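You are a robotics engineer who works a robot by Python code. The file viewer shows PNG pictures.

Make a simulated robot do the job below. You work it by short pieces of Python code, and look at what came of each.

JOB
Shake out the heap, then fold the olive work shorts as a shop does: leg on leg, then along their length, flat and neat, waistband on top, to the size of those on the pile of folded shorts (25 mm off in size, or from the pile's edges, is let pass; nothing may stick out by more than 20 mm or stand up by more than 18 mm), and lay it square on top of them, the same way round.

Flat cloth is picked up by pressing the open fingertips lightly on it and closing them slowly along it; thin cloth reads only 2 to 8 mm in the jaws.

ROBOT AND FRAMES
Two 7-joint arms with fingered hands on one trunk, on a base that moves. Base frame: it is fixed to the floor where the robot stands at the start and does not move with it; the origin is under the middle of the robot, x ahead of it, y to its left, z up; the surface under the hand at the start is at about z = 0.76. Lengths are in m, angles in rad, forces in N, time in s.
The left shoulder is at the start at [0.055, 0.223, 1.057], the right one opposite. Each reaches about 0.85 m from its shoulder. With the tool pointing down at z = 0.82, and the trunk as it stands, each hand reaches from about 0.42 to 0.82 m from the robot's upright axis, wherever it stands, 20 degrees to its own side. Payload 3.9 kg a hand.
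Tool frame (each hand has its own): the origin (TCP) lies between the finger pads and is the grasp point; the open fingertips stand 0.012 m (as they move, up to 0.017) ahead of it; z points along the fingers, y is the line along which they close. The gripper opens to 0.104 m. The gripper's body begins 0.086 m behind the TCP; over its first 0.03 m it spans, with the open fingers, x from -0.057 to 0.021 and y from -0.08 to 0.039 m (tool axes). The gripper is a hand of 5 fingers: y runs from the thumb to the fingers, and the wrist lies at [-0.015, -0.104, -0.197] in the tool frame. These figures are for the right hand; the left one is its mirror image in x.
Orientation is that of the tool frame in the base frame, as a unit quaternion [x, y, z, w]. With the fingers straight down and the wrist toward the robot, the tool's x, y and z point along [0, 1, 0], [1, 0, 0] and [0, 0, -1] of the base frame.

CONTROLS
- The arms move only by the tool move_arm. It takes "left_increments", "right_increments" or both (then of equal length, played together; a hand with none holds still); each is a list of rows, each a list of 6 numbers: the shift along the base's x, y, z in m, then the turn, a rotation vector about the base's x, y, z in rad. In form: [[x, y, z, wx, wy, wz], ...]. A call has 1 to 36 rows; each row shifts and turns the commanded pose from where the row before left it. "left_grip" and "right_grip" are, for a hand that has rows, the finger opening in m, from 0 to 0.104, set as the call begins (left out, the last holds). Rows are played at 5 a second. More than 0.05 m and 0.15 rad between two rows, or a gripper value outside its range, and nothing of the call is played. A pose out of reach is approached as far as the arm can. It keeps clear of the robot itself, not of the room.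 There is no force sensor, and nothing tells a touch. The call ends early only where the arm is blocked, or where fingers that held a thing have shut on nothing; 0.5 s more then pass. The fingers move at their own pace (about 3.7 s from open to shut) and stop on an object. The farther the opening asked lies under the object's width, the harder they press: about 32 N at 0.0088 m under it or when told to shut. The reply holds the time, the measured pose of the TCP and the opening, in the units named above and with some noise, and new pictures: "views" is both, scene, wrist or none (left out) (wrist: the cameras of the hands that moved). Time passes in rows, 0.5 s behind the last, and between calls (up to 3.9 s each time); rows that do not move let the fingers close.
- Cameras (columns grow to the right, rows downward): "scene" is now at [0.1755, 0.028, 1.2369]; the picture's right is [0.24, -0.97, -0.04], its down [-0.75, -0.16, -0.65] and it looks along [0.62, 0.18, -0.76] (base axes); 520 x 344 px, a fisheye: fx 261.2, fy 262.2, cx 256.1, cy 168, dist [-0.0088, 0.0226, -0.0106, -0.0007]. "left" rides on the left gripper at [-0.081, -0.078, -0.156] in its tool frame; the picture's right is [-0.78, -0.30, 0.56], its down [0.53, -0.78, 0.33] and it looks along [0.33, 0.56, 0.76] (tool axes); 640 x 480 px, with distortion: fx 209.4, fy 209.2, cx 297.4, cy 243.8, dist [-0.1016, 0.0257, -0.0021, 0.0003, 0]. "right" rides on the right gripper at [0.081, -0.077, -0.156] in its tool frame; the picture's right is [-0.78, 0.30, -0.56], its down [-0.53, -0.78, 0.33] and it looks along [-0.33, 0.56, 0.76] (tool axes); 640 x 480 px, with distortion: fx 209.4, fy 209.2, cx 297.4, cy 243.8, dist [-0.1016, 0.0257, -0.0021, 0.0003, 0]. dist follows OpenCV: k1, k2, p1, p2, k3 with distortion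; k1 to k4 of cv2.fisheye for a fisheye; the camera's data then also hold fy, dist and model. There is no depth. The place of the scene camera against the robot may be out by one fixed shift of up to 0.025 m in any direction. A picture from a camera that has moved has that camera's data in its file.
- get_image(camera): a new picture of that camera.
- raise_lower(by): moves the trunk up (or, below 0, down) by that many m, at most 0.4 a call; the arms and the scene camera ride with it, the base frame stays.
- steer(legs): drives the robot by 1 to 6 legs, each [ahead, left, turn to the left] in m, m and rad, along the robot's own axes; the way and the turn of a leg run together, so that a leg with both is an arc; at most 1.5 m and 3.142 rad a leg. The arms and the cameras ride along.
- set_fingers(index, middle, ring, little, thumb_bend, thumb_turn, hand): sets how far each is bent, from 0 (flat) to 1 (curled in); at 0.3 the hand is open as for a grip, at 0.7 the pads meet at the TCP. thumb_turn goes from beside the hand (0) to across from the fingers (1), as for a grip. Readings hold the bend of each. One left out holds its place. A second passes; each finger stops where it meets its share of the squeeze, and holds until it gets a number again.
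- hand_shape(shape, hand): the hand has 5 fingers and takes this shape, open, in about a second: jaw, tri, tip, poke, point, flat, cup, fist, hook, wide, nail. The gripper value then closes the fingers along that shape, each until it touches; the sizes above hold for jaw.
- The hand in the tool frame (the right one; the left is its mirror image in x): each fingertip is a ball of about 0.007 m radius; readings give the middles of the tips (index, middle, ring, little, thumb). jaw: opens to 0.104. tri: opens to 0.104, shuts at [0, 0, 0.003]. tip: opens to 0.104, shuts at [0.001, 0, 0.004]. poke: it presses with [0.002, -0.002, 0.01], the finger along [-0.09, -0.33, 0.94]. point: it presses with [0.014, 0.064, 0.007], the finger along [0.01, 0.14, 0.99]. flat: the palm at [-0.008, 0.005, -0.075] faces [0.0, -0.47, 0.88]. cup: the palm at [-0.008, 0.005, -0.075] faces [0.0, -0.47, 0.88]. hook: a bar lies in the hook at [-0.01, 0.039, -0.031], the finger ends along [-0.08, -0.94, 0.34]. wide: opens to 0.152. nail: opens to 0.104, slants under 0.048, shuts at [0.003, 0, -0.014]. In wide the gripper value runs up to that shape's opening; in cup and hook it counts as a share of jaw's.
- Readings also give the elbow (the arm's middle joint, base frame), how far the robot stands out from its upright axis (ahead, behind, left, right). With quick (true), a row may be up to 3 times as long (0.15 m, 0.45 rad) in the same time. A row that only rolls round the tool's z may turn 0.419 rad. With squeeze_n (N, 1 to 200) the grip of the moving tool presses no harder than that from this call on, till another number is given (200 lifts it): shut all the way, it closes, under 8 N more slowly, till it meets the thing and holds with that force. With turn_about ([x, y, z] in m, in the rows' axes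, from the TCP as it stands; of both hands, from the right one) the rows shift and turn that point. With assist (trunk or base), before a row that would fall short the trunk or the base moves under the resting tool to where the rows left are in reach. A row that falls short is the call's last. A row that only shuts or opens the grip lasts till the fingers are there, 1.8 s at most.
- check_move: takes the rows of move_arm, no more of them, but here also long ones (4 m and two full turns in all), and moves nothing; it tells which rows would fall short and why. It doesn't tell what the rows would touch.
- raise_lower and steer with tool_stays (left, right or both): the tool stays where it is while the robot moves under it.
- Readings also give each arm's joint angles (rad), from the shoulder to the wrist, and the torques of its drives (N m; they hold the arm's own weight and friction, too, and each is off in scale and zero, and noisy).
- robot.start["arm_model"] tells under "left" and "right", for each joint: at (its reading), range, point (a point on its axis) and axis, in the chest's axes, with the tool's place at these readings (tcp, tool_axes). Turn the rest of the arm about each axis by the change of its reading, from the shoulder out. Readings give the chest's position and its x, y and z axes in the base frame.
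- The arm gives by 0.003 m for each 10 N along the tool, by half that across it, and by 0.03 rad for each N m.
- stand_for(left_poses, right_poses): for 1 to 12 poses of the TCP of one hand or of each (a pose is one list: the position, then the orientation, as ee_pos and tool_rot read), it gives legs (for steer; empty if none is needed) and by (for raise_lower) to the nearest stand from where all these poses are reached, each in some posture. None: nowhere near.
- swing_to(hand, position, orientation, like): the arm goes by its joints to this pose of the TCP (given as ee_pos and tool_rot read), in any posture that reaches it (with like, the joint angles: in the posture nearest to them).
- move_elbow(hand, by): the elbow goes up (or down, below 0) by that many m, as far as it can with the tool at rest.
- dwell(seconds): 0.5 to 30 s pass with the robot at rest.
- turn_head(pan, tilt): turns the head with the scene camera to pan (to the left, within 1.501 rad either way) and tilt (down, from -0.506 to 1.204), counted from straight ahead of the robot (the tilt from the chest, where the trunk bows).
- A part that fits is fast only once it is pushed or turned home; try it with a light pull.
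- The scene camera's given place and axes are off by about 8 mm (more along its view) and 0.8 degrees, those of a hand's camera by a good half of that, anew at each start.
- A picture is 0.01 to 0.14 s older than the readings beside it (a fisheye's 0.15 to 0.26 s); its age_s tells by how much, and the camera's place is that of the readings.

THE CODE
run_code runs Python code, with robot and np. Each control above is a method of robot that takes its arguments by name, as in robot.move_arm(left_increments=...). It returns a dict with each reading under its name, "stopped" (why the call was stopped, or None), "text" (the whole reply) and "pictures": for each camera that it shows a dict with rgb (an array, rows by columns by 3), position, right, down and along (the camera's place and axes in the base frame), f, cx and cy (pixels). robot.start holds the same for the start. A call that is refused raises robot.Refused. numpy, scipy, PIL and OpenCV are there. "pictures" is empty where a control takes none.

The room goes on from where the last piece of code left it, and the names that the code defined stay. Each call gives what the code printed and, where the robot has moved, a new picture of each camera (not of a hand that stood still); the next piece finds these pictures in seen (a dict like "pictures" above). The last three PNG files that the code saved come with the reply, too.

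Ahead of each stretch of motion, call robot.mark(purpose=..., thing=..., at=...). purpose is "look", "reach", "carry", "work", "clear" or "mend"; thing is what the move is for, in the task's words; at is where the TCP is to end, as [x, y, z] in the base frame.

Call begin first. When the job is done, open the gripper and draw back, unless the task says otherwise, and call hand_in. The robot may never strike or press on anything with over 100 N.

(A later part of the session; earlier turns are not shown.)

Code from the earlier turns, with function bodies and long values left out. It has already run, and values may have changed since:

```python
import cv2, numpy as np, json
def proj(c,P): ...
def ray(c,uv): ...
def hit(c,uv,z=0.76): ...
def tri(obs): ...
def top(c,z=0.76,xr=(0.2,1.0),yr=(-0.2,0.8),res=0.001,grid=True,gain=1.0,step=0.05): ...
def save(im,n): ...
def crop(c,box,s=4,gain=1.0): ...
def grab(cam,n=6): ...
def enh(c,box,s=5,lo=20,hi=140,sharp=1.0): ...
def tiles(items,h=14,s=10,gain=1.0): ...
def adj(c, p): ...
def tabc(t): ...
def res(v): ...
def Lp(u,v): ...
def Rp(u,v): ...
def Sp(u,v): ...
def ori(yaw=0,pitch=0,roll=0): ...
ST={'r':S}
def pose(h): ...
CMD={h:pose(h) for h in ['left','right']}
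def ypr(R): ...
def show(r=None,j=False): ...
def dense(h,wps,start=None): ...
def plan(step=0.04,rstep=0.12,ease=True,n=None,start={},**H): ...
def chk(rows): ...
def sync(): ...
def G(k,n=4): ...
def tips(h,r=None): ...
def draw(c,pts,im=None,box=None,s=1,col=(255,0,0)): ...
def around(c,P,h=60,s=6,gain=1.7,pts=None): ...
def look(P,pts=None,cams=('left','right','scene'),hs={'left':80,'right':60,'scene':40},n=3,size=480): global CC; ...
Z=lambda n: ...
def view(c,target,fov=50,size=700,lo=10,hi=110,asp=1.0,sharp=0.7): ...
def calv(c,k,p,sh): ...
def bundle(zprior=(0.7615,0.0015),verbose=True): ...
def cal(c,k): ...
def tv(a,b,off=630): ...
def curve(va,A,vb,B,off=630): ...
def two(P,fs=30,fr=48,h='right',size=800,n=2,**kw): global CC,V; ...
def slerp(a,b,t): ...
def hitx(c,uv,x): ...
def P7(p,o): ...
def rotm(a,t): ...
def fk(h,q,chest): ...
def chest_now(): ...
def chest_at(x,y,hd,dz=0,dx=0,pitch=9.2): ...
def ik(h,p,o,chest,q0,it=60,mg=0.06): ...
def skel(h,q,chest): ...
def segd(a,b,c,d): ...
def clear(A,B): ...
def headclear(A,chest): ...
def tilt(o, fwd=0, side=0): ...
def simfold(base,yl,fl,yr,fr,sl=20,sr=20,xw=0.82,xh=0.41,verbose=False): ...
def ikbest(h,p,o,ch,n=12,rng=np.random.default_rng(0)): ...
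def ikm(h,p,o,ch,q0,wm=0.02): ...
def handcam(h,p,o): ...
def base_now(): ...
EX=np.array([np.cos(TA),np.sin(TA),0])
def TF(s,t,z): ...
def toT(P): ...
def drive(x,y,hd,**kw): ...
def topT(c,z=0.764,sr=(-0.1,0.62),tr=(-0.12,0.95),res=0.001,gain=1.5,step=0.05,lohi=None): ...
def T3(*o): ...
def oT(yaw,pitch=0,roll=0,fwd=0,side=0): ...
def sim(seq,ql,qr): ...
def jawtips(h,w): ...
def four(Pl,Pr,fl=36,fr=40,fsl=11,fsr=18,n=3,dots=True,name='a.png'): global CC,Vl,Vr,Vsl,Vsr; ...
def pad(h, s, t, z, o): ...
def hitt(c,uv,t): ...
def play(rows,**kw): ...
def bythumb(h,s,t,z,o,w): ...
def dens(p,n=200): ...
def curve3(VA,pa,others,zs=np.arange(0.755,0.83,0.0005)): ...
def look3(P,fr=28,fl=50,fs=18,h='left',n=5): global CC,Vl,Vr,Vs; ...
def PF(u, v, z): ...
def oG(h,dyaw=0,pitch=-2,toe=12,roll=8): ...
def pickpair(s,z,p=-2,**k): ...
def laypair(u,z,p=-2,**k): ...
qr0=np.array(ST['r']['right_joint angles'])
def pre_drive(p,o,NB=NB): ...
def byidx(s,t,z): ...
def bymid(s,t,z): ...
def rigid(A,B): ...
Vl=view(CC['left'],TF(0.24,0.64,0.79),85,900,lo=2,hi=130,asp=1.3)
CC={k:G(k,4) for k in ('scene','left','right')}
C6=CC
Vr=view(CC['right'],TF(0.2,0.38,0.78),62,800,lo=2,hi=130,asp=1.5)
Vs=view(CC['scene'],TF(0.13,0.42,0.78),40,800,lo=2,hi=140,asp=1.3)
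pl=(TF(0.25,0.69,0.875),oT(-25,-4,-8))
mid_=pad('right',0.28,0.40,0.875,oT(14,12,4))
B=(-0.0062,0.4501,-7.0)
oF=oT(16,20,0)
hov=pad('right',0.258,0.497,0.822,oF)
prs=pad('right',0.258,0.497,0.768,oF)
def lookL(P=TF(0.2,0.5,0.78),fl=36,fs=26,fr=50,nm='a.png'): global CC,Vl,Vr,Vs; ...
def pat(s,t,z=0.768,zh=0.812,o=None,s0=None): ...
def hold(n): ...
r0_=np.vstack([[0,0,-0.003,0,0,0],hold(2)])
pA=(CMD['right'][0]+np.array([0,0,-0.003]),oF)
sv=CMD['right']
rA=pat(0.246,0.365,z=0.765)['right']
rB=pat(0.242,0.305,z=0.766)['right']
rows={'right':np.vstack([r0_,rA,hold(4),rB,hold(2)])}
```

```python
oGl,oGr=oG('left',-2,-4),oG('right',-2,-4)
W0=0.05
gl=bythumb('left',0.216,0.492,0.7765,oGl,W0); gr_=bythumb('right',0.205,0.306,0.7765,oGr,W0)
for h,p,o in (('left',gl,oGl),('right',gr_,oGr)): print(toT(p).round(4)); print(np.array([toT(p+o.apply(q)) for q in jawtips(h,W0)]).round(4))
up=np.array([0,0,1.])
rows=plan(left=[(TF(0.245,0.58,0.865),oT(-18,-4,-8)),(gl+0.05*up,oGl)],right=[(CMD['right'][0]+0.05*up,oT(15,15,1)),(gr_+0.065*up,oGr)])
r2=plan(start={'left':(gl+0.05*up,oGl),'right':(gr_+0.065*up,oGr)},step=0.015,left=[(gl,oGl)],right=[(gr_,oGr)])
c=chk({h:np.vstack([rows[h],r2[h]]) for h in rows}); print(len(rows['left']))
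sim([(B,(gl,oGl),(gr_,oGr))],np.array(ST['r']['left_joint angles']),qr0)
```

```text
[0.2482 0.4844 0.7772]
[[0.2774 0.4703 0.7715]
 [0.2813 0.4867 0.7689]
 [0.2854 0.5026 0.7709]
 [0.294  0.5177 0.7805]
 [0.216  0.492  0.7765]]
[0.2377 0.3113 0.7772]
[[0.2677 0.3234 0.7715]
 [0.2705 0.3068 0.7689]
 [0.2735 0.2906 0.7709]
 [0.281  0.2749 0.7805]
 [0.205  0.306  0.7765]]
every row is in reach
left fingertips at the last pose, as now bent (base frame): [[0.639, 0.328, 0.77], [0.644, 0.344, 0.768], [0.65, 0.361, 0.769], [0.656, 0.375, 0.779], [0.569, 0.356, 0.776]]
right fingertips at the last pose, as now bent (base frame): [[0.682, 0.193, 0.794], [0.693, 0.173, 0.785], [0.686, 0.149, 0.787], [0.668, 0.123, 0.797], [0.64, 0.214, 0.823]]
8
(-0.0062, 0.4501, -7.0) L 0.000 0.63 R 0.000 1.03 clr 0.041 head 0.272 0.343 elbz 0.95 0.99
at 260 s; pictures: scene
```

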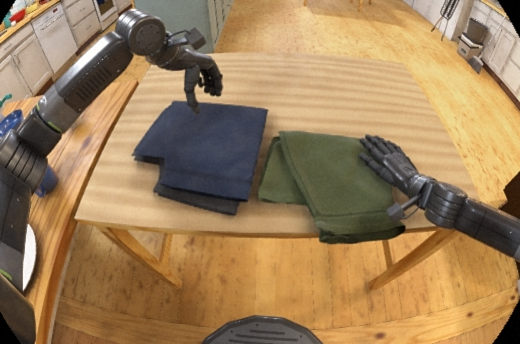

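```python
robot.mark(purpose='reach',thing='cross fold of the folded olive shorts',at=list(map(float,gl)))
play(rows,left_grip=W0)
ST['r']=robot.hand_shape(shape='jaw',hand='right')
rows=plan(n=9,left=[(gl+0.028*up,oGl)],right=[(gr_+0.028*up,oGr)]); play(rows,right_grip=W0)
show(j=True)
def look4(Pl,Pr,fl=44,fr=44,fs=34,nm='a.png',dots=None):
    global CC,Vl,Vs,Vr
    CC={k:G(k,4) for k in ('scene','left','right')}
    Vl=view(CC['left'],Pl,fl,620,lo=2,hi=115,asp=1.1); Vr=view(CC['right'],Pr,fr,620,lo=2,hi=125,asp=1.1); Vs=view(CC['scene'],0.5*(Pl+Pr),fs,620,lo=2,hi=140,asp=2.2)
    d=(lambda V:draw(V,dots)) if dots is not None else (lambda V:V['rgb'])
    save(np.vstack([np.hstack([d(Vl),d(Vr)]),d(Vs)[:,:1364]]),nm)
look4(TF(0.235,0.485,0.785),TF(0.225,0.31,0.785),fs=26,dots=[TF(s_,t_,0.772) for t_ in (0.306,0.492) for s_ in (0.21,0.25)])
```

```text
t 266.4 stopped None base [-0.0062, 0.4501, -0.122] chest [0.0154, 0.449, 1.0655]
left [0.6059, 0.3455, 0.8038] [-17.2  -4.   -8.6] w 0.0493 err [ 1.6 -2.  -1.4]
   q [1.398, 0.222, -1.234, 1.34, 0.836, -1.262, 0.937] tq [15.63, -0.47, 8.66, 1.76, -0.34, 0.66, -0.08] elb [0.392, 0.683, 0.962] bend [0.51, 0.51, 0.51, 0.51, 0.51, 1.0]
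right [0.5846, 0.1733, 0.8027] [ 6.4 -4.4  8.9] w 0.0502 err [ 0.9 -2.  -2.5]
   q [1.583, 0.81, -1.525, 1.503, 1.314, -0.937, 0.572] tq [19.25, 1.05, 8.76, -0.24, -0.21, 0.66, -0.03] elb [0.234, -0.026, 1.027] bend [0.51, 0.51, 0.5, 0.51, 0.51, 1.0]
at 266 s; pictures: scene, right, left, a.png
```

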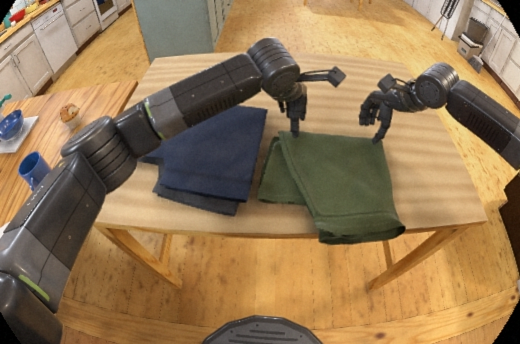

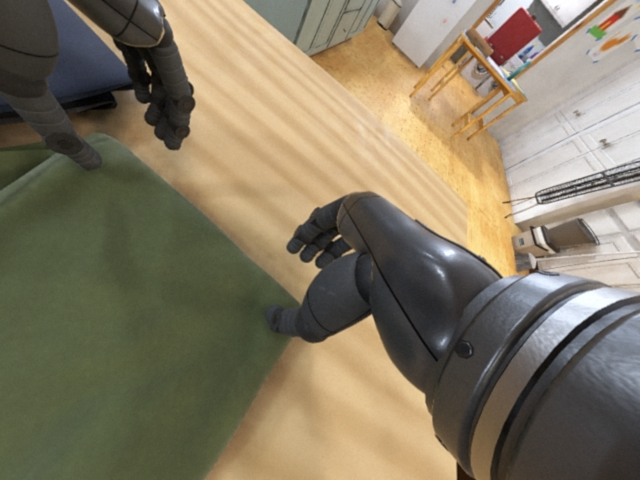

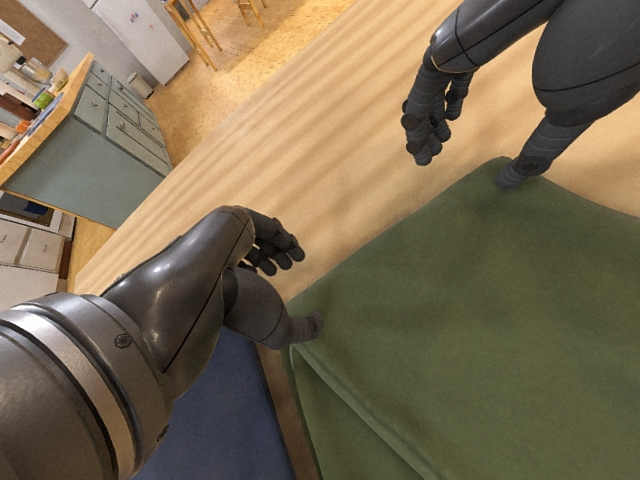

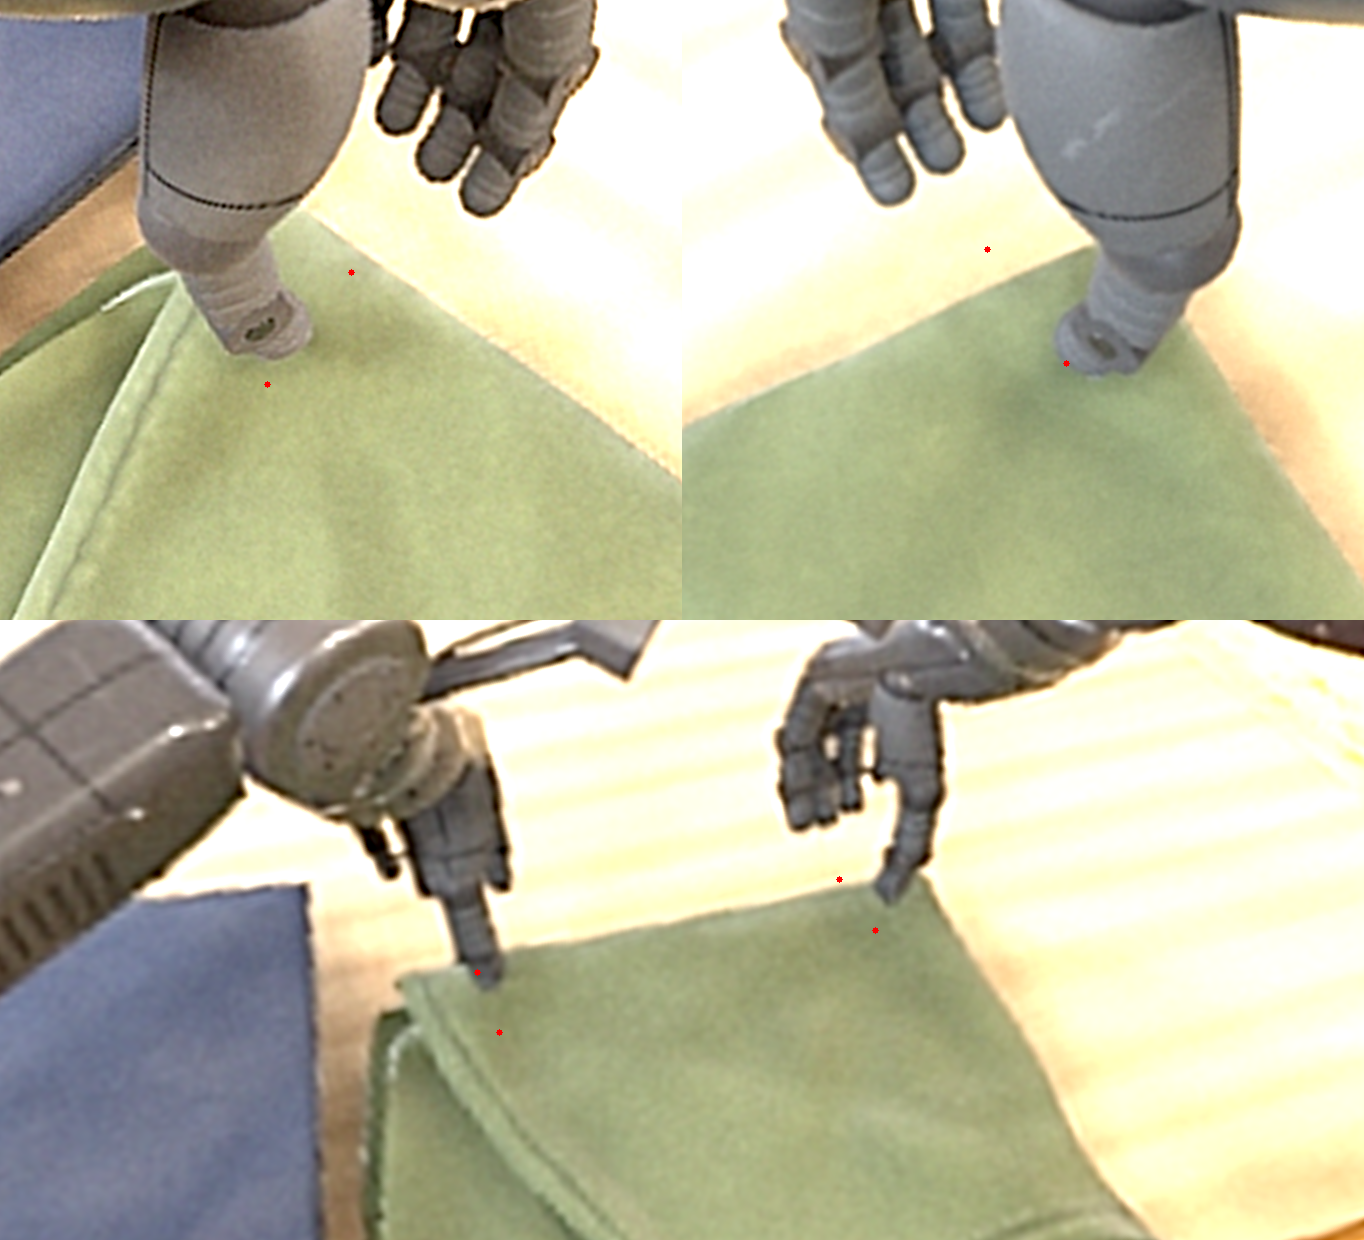

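```python
for z in (0.77,0.778):
    print(z,'L',np.array([toT(x)[:2] for x in hit(Vl,[(300,212),(370,260),(480,337),(680,482)],z)]).round(3).tolist())
    print(z,'R',np.array([toT(x)[:2] for x in hit(Vr,[(0,427),(150,362),(300,293),(410,246),(503,322),(600,480)],z)]).round(3).tolist())
    print(z,'S',np.array([toT(x)[:2] for x in hit(Vs,[(400,362),(440,348),(520,330),(700,296),(860,262),(925,257)],z)]).round(3).tolist())
Va=view(CC['left'],TF(0.225,0.31,0.78),26,600,lo=2,hi=115,asp=1.1); Vb=view(CC['right'],TF(0.235,0.49,0.78),26,600,lo=2,hi=125,asp=1.1)
save(np.hstack([Vb['rgb'],Va['rgb']]),'a.png')
```

```text
0.77 L [[0.258, 0.516], [0.257, 0.49], [0.255, 0.452], [0.25, 0.388]]
0.77 R [[0.251, 0.4], [0.245, 0.358], [0.24, 0.314], [0.235, 0.28], [0.202, 0.271], [0.155, 0.277]]
0.77 S [[0.258, 0.527], [0.26, 0.507], [0.259, 0.469], [0.251, 0.38], [0.246, 0.296], [0.238, 0.264]]
0.778 L [[0.255, 0.513], [0.254, 0.488], [0.252, 0.451], [0.248, 0.39]]
0.778 R [[0.248, 0.398], [0.242, 0.358], [0.237, 0.315], [0.233, 0.282], [0.201, 0.274], [0.155, 0.279]]
0.778 S [[0.25, 0.527], [0.252, 0.508], [0.251, 0.47], [0.243, 0.383], [0.238, 0.301], [0.23, 0.269]]
at 266 s; pictures: a.png
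```

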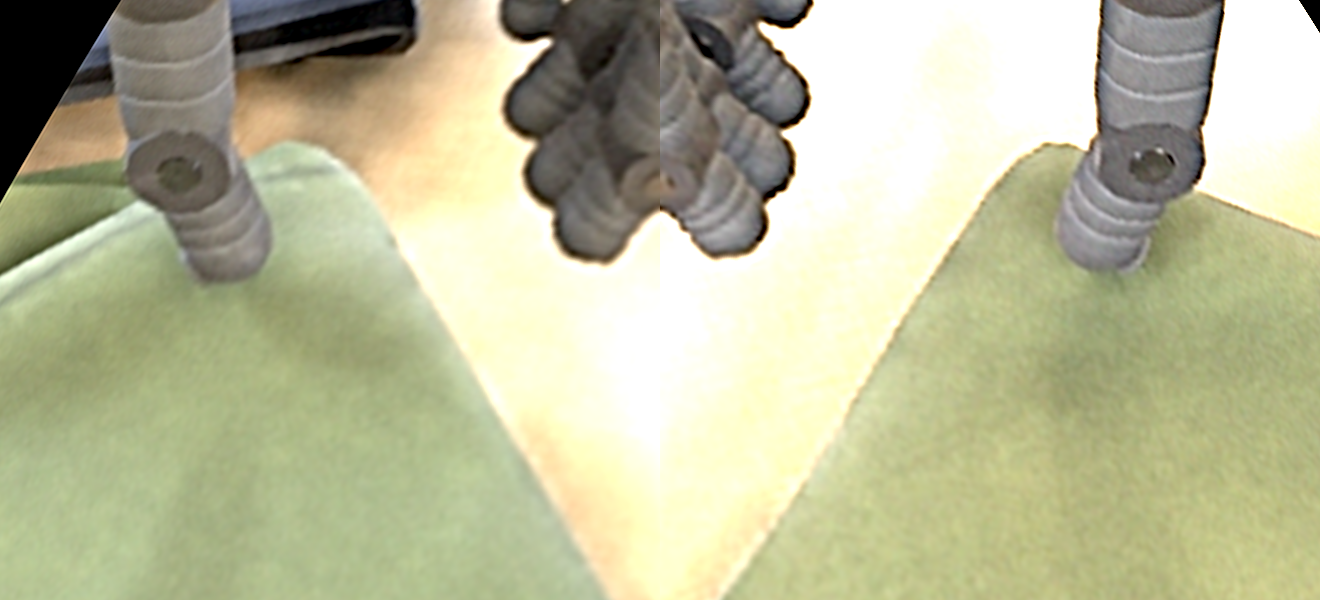

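```python
TH={'left':(0.2185,0.493,0.7775),'right':(0.202,0.308,0.778)}; OG={'left':oGl,'right':oGr}
def at_w(w,dz=0,o=None,ds=0): return {h:[(bythumb(h,TH[h][0]+ds,TH[h][1],TH[h][2]+dz,(o or OG)[h],w),(o or OG)[h])] for h in TH}
play(plan(step=0.009,**at_w(W0))); show()
for h in TH: print(np.array([toT(p) for p in tips(h)]).round(4))
def cross(nm='a.png'):
    global CC,Va,Vb,Vl,Vr
    CC={k:G(k,4) for k in ('scene','left','right')}
    Pl=tips('left')[4]+0.015*EX+0.008*up; Pr=tips('right')[4]+0.015*EX+0.008*up
    Va=view(CC['left'],Pr,24,560,lo=2,hi=115,asp=1.2); Vb=view(CC['right'],Pl,24,560,lo=2,hi=125,asp=1.2)
    Vl=view(CC['left'],Pl,36,560,lo=2,hi=115,asp=1.2); Vr=view(CC['right'],Pr,36,560,lo=2,hi=125,asp=1.2)
    save(np.vstack([np.hstack([Vb['rgb'],Va['rgb']]),np.hstack([Vl['rgb'],Vr['rgb']])]),nm)
cross('a.png')
```

```text
t 267.8 stopped None base [-0.0062, 0.4501, -0.122] chest [0.0145, 0.4493, 1.0656]
left [0.6087, 0.346, 0.7785] [-17.1  -4.1  -8.7] w 0.0502 err [ 1.8 -2.3  0.3]
right [0.5818, 0.1765, 0.7783] [ 6.4 -4.4  8.9] w 0.0506 err [ 1.  -0.9 -0.4]
[[0.2814 0.4692 0.7734]
 [0.2855 0.4858 0.7704]
 [0.2909 0.5008 0.7718]
 [0.2957 0.5168 0.7814]
 [0.2203 0.49   0.7774]]
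[[0.2659 0.3247 0.7719]
 [0.2685 0.3073 0.7704]
 [0.2725 0.2923 0.7698]
 [0.2774 0.2749 0.7804]
 [0.2032 0.3074 0.7778]]
at 268 s; pictures: scene, right, left, a.png
```

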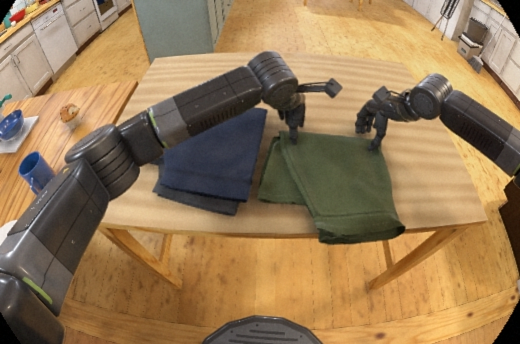

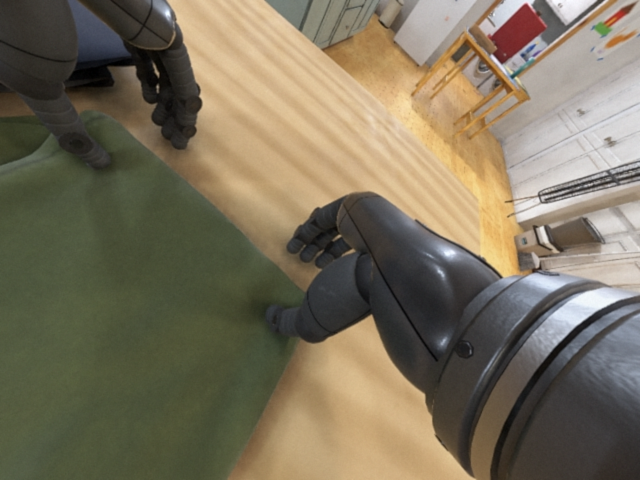

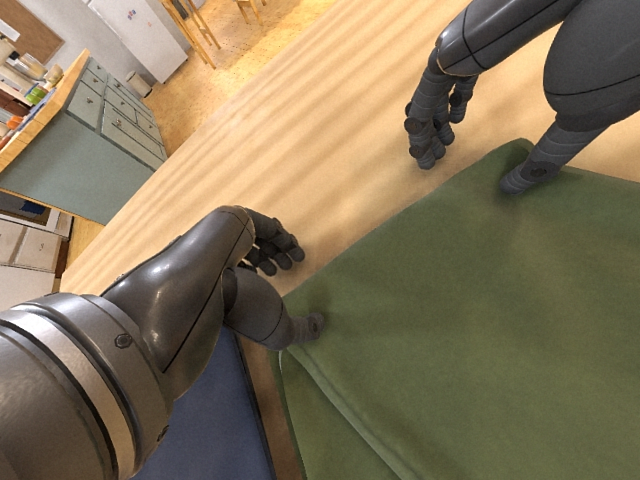

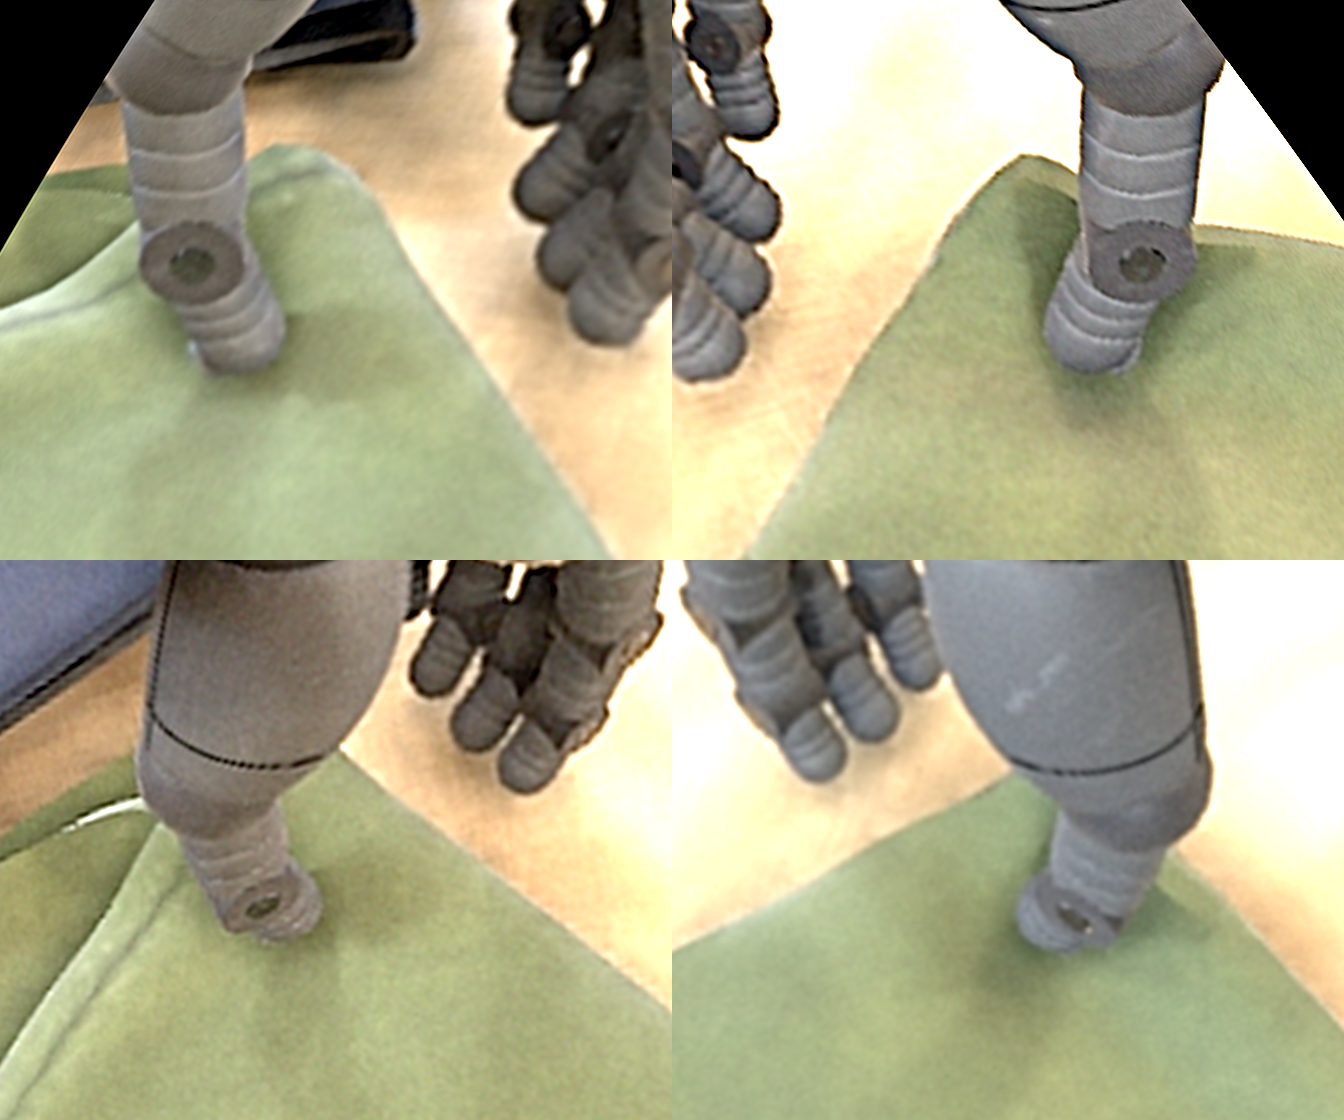

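```python
O2={'left':oG('left',-2,-8.5),'right':oG('right',-2,-8.5)}
rows=plan(n=5,ease=False,**at_w(0.018,o=O2)); play(rows,left_grip=0.018,right_grip=0.018); show()
for h in TH: print(np.array([toT(p) for p in tips(h)]).round(4))
cross('a.png')
```

```text
t 269.3 stopped None base [-0.0061, 0.45, -0.122] chest [0.0151, 0.4492, 1.0656]
left [0.5938, 0.3515, 0.7779] [-17.3  -8.4  -9.8] w 0.0109 err [ 2.1 -1.6 -0.1]
right [0.5669, 0.1746, 0.7779] [ 6.5 -8.5  9.9] w 0.0138 err [ 1.8 -1.  -0.6]
[[0.2453 0.4805 0.7742]
 [0.248  0.4962 0.7718]
 [0.2502 0.5134 0.7709]
 [0.2567 0.5291 0.7815]
 [0.2294 0.4887 0.779 ]]
[[0.2304 0.3176 0.7746]
 [0.2352 0.3016 0.771 ]
 [0.2346 0.2851 0.7718]
 [0.2399 0.2679 0.7803]
 [0.2134 0.3099 0.7801]]
at 270 s; pictures: scene, right, left, a.png
```

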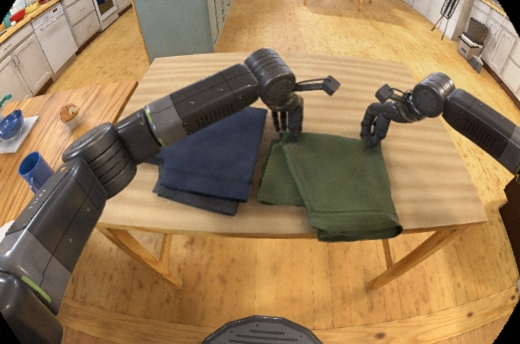

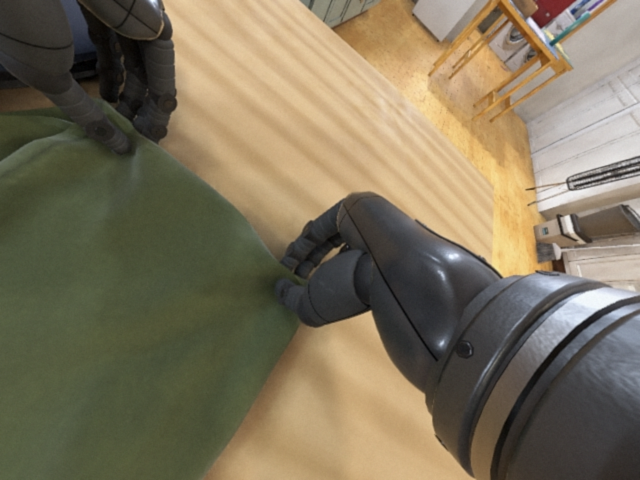

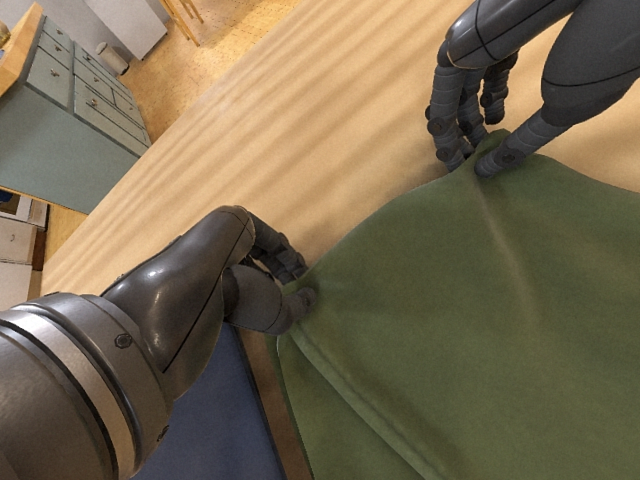

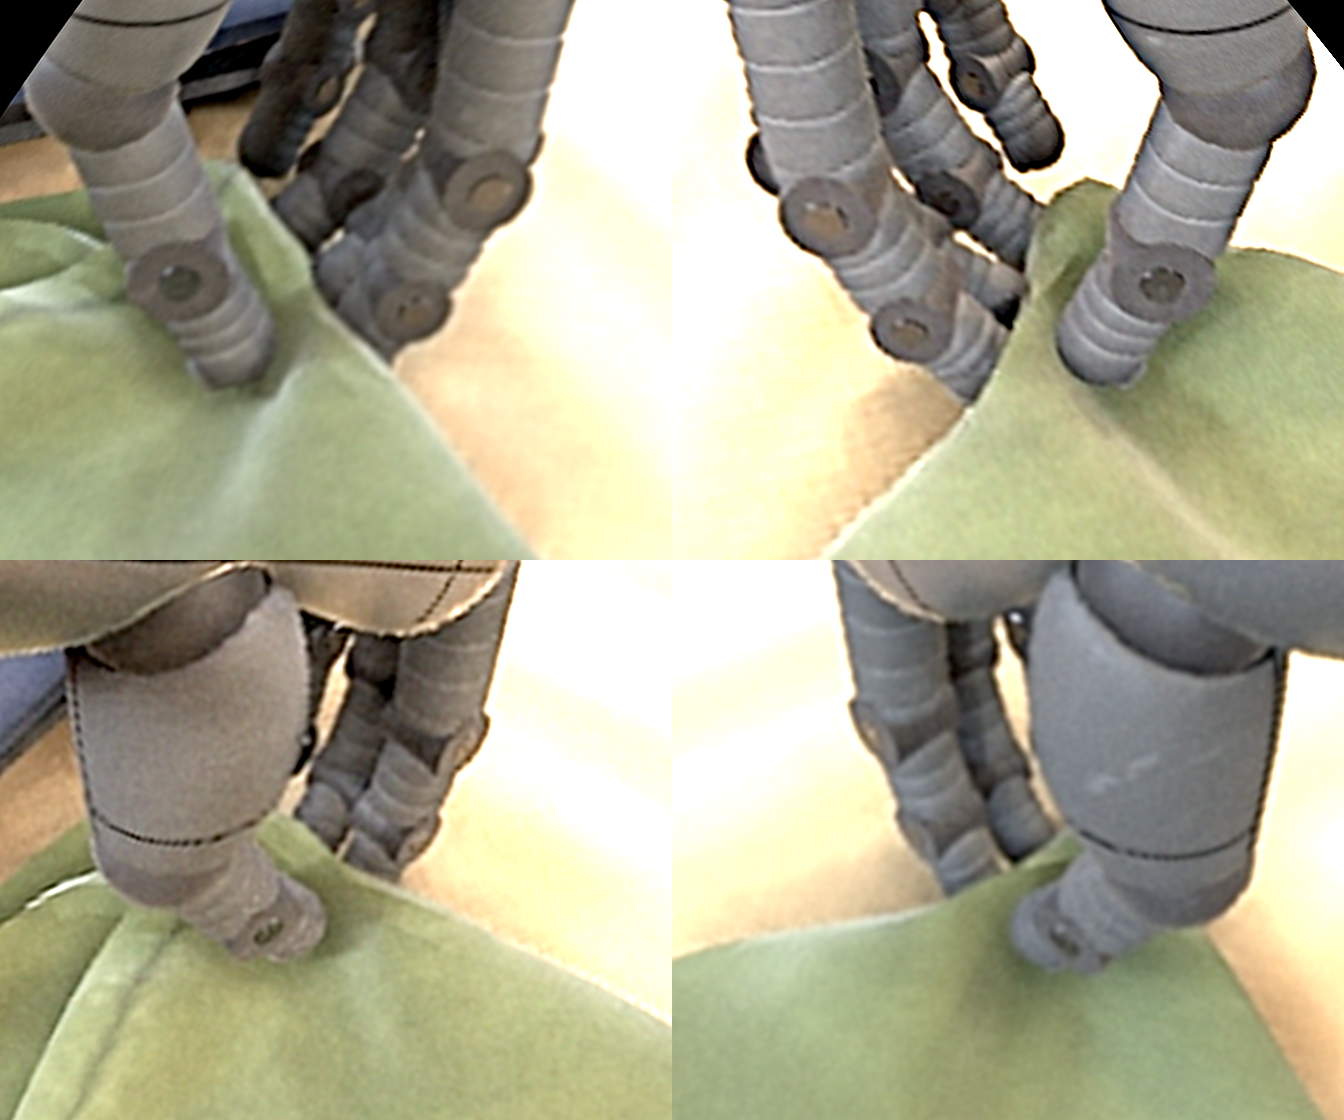

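```python
rows={h:np.tile(np.r_[-0.001*EX,0,0,0],(3,1)) for h in TH}
play(rows,left_grip=0.0,right_grip=0.0); show()
for h in TH: print(np.array([toT(p) for p in tips(h)]).round(4))
cross('a.png'); G0={h:CMD[h] for h in TH}; CG=CC
robot.mark(purpose='carry',thing='folded olive shorts onto the pile',at=list(map(float,PF(-0.025,0.215,0.81))))
rows=plan(step=0.018,**{h:[(CMD[h][0]+0.022*up-0.004*EX,CMD[h][1]),(CMD[h][0]+0.06*up-0.025*EX,oG(h,-2,-4))] for h in TH})
play(rows); show()
CC={k:G(k,4) for k in ('scene','left','right')}
Vs=view(CC['scene'],TF(0.13,0.43,0.8),38,700,lo=2,hi=140,asp=1.5); save(Vs['rgb'],'b.png')
Vl=view(CC['left'],TF(0.18,0.47,0.8),64,700,lo=2,hi=115,asp=1); Vr=view(CC['right'],TF(0.16,0.36,0.8),64,700,lo=2,hi=125,asp=1); save(np.hstack([Vl['rgb'],Vr['rgb']]),'c.png')
```

```text
t 271.0 stopped None base [-0.0062, 0.4501, -0.122] chest [0.0147, 0.4492, 1.0656]
left [0.5917, 0.3518, 0.7792] [-17.3  -8.2  -9.8] w 0.0 err [ 3.  -1.4  1.2]
right [0.5633, 0.1742, 0.778] [ 6.5 -8.5  9.9] w 0.0048 err [ 1.2 -1.5 -0.5]
[[0.241  0.4793 0.7745]
 [0.2414 0.495  0.773 ]
 [0.2411 0.515  0.7733]
 [0.2476 0.5302 0.7831]
 [0.2267 0.4871 0.7791]]
[[0.2242 0.3173 0.7739]
 [0.228  0.2989 0.7715]
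 [0.2253 0.2822 0.7717]
 [0.2315 0.2664 0.7817]
 [0.2124 0.3101 0.7783]]
t 272.6 stopped None base [-0.0062, 0.4501, -0.122] chest [0.0149, 0.449, 1.0655]
left [0.5663, 0.3534, 0.8365] [-17.1  -4.2  -8.9] w 0.0 err [ 2.5 -1.3 -1.5]
right [0.5382, 0.1751, 0.8373] [ 6.4 -4.3  8.9] w 0.0013 err [ 1.1 -2.1 -1.2]
at 273 s; pictures: scene, right, left, a.png, b.png, c.png
```

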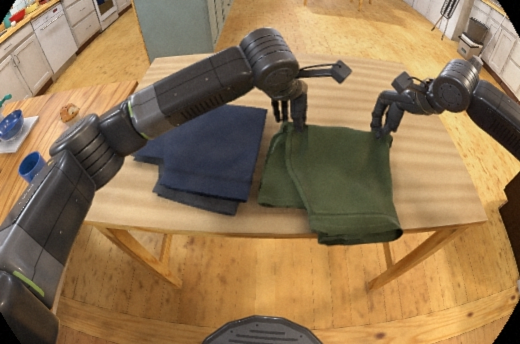

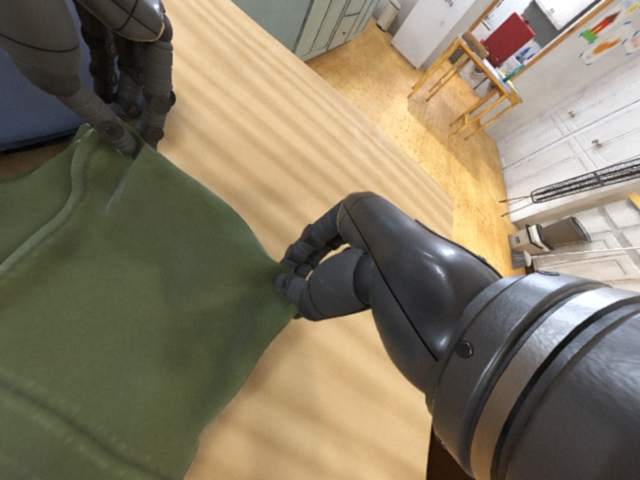

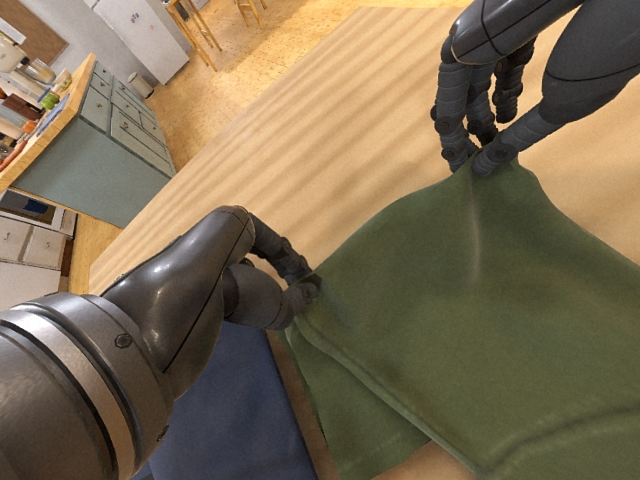

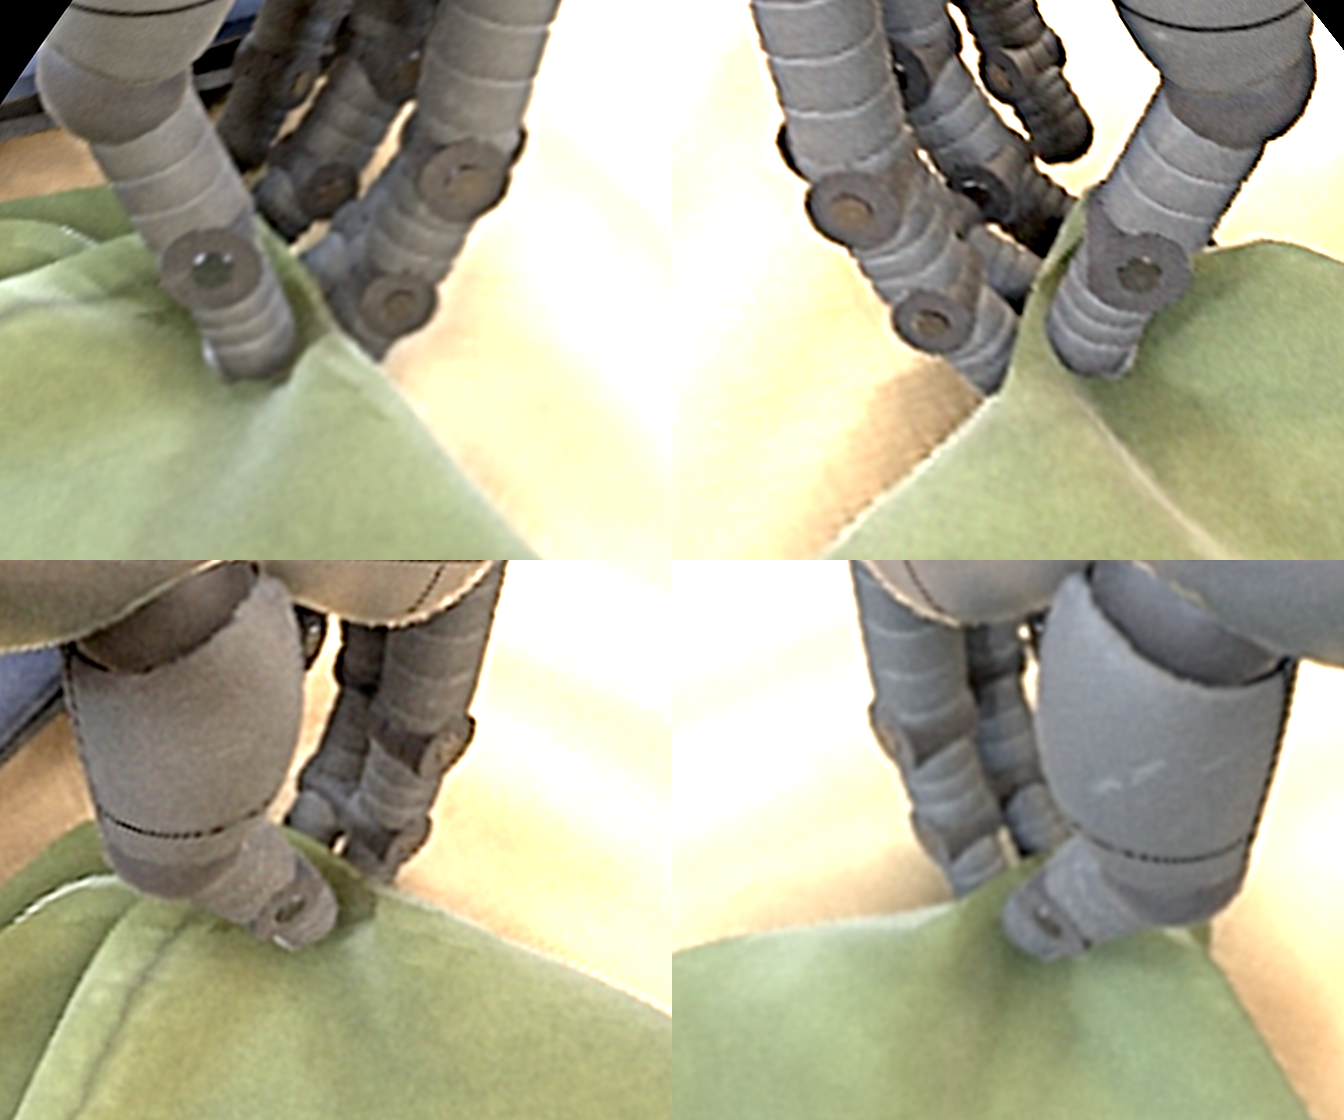

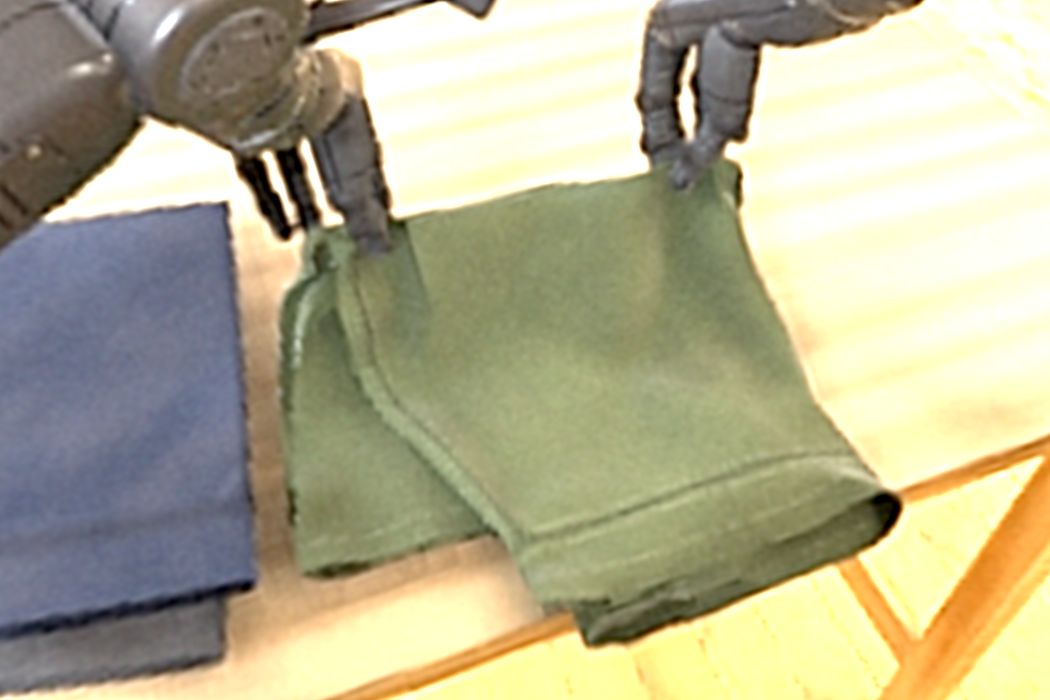

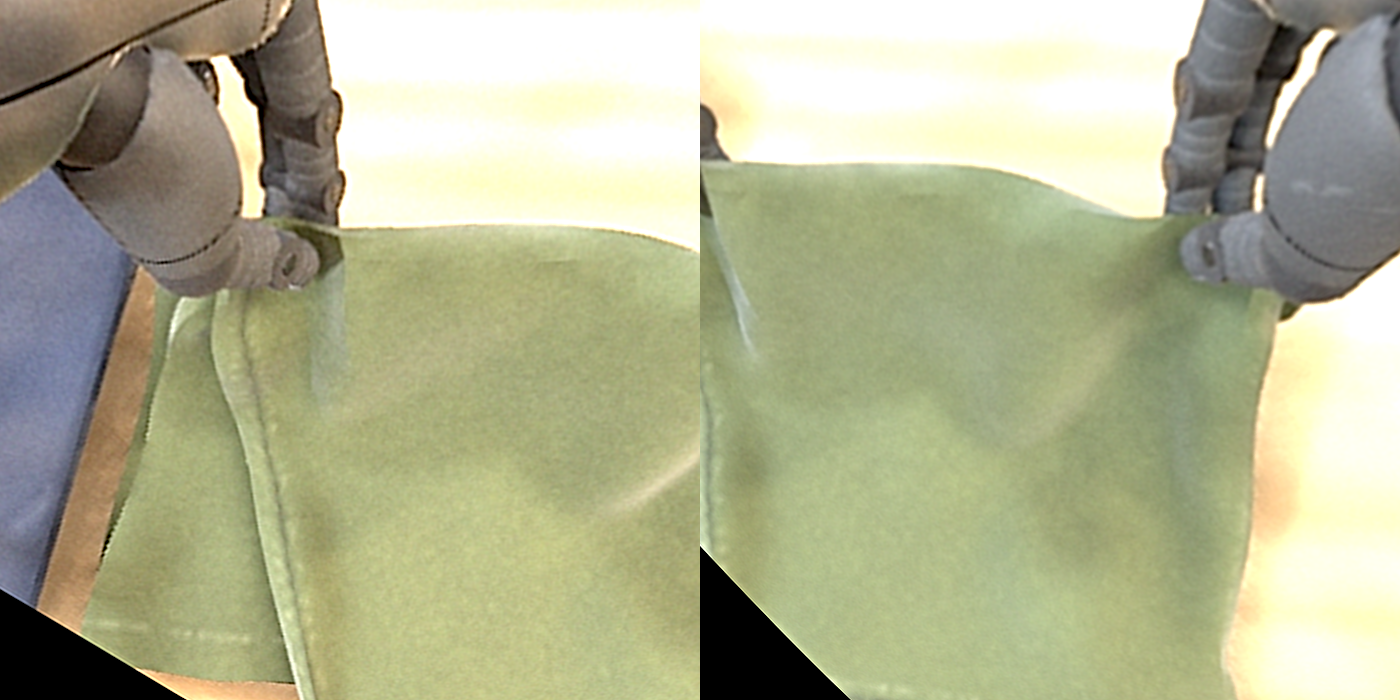

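```python
CC={k:G(k,12) for k in ('scene','left','right')}
P1_=TF(0.19,0.52,0.81); P2_=TF(0.0,0.45,0.78)
a=view(CC['scene'],P1_,14,600,lo=2,hi=110,asp=1.1); b=view(CC['right'],P1_,24,600,lo=2,hi=110,asp=1.1); c_=view(CC['left'],P1_,36,600,lo=2,hi=100,asp=1.1)
d=view(CC['scene'],P2_,16,600,lo=2,hi=120,asp=1.1)
save(np.vstack([np.hstack([a['rgb'],b['rgb']]),np.hstack([c_['rgb'],d['rgb']])]),'a.png')
d0=view(C6['scene'],P2_,16,600,lo=2,hi=120,asp=1.1); d1=view(CG['scene'],P2_,16,600,lo=2,hi=120,asp=1.1)
save(np.hstack([d0['rgb'],d1['rgb']]),'b.png')
```

```text
at 273 s; pictures: a.png, b.png
```

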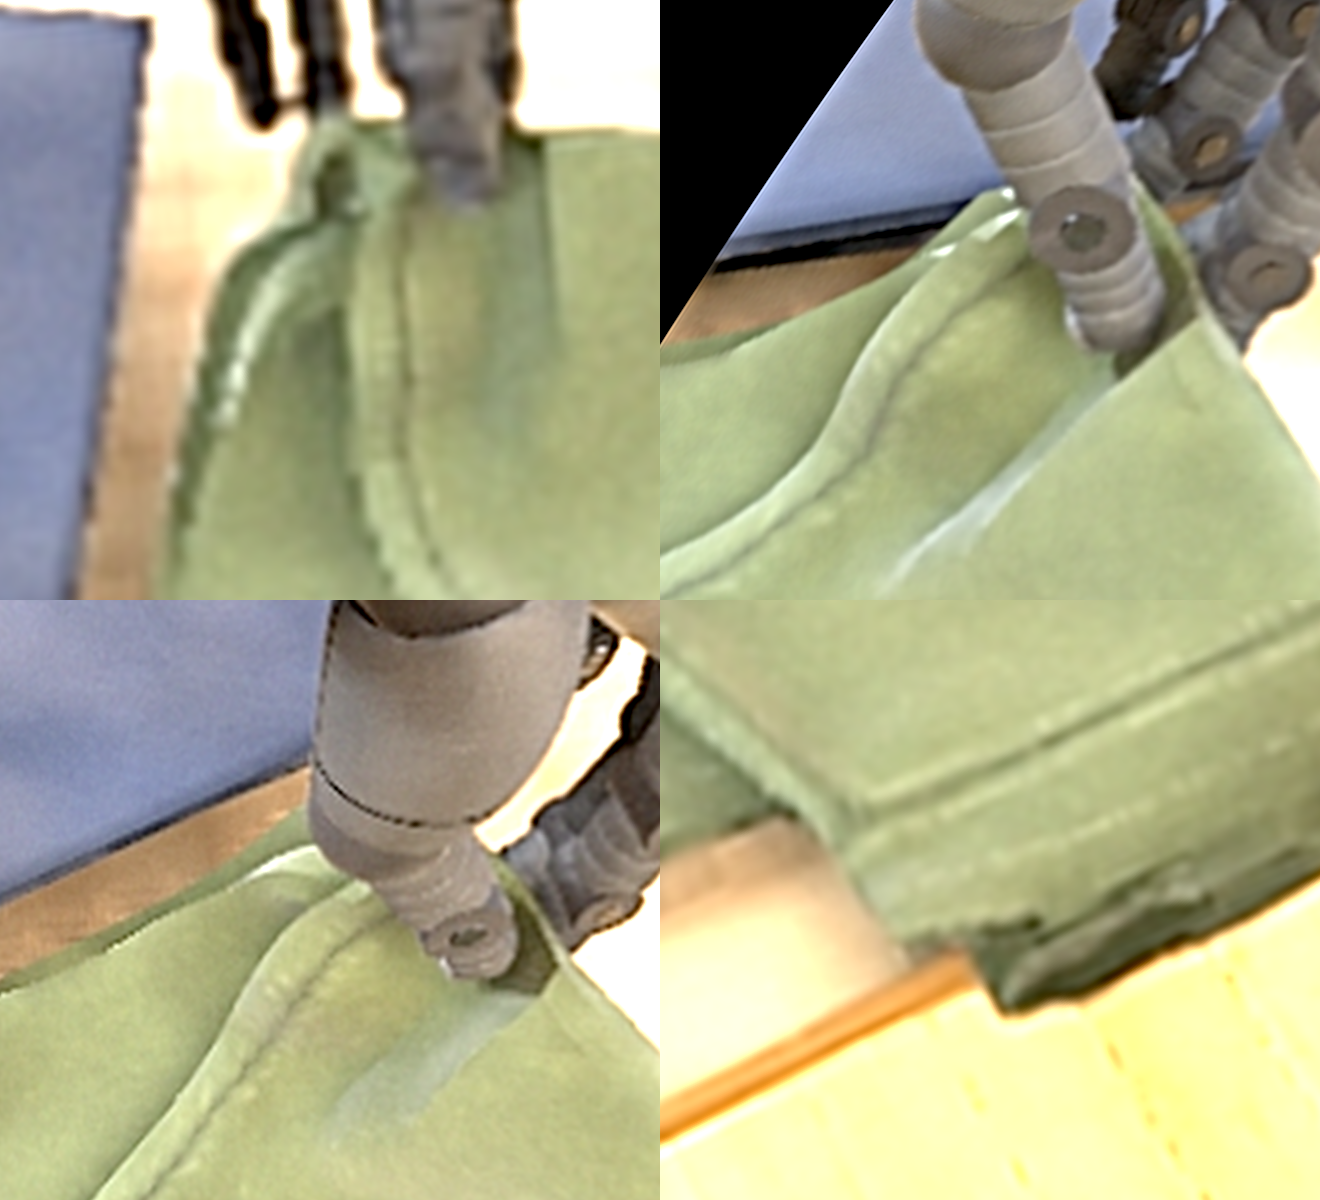

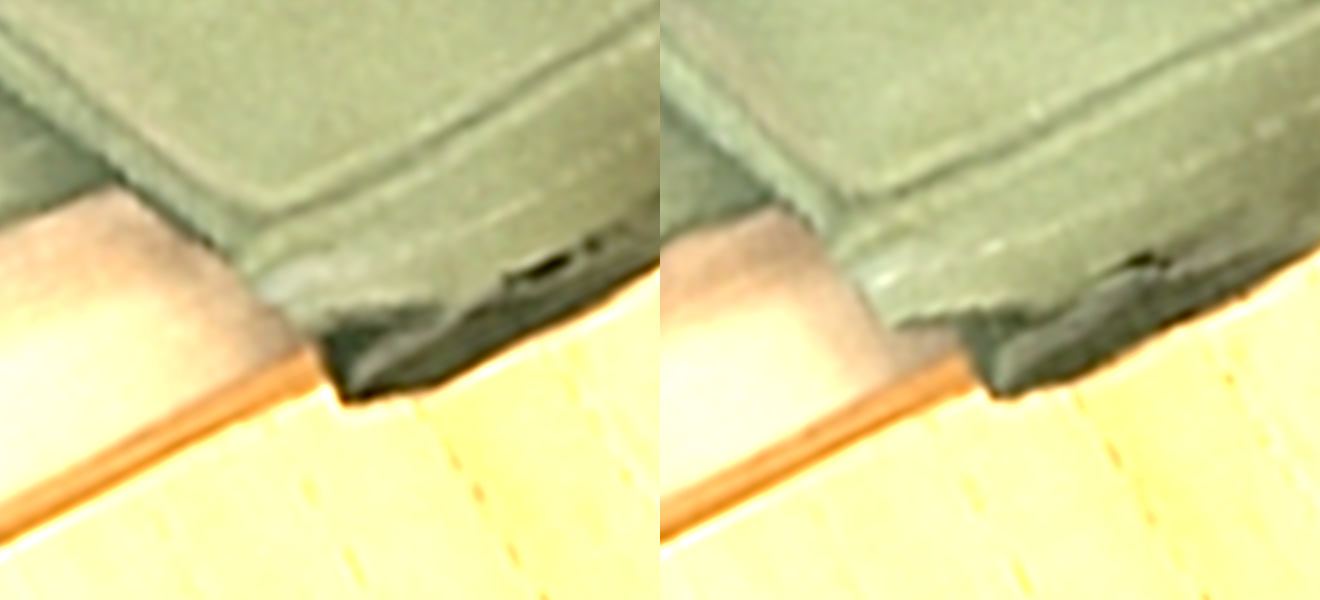

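```python
def curve2(VA,pa,Vb,pb): curve3(VA,pa,[(Vb,pb)],zs=np.arange(0.76,0.86,0.0005))
inner_s=[(225,420),(235,370),(265,300),(300,255),(345,220)]
inner_l=[(0,393),(110,345),(230,288),(280,255),(320,248)]
inner_r=[(0,365),(100,335),(200,290),(260,250),(340,195)]
curve3(a,inner_s,[(c_,inner_l),(b,inner_r)],zs=np.arange(0.76,0.86,0.0005))
print(np.array([toT(p) for p in tips('left')]).round(3))
```

```text
(225, 420) [0.17  0.546 0.794] [np.float64(1.4), np.float64(0.4)]
(235, 370) [0.179 0.543 0.801] [np.float64(2.3), np.float64(0.8)]
(265, 300) [0.187 0.535 0.815] [np.float64(0.9), np.float64(0.4)]
(300, 255) [0.189 0.527 0.826] [np.float64(0.2), np.float64(0.2)]
(345, 220) [0.187 0.517 0.838] [np.float64(3.3), np.float64(0.8)]
[[0.214 0.479 0.833]
 [0.216 0.493 0.831]
 [0.216 0.514 0.832]
 [0.222 0.53  0.842]
 [0.201 0.485 0.836]]
at 273 s; pictures: none, as the robot has not moved
```

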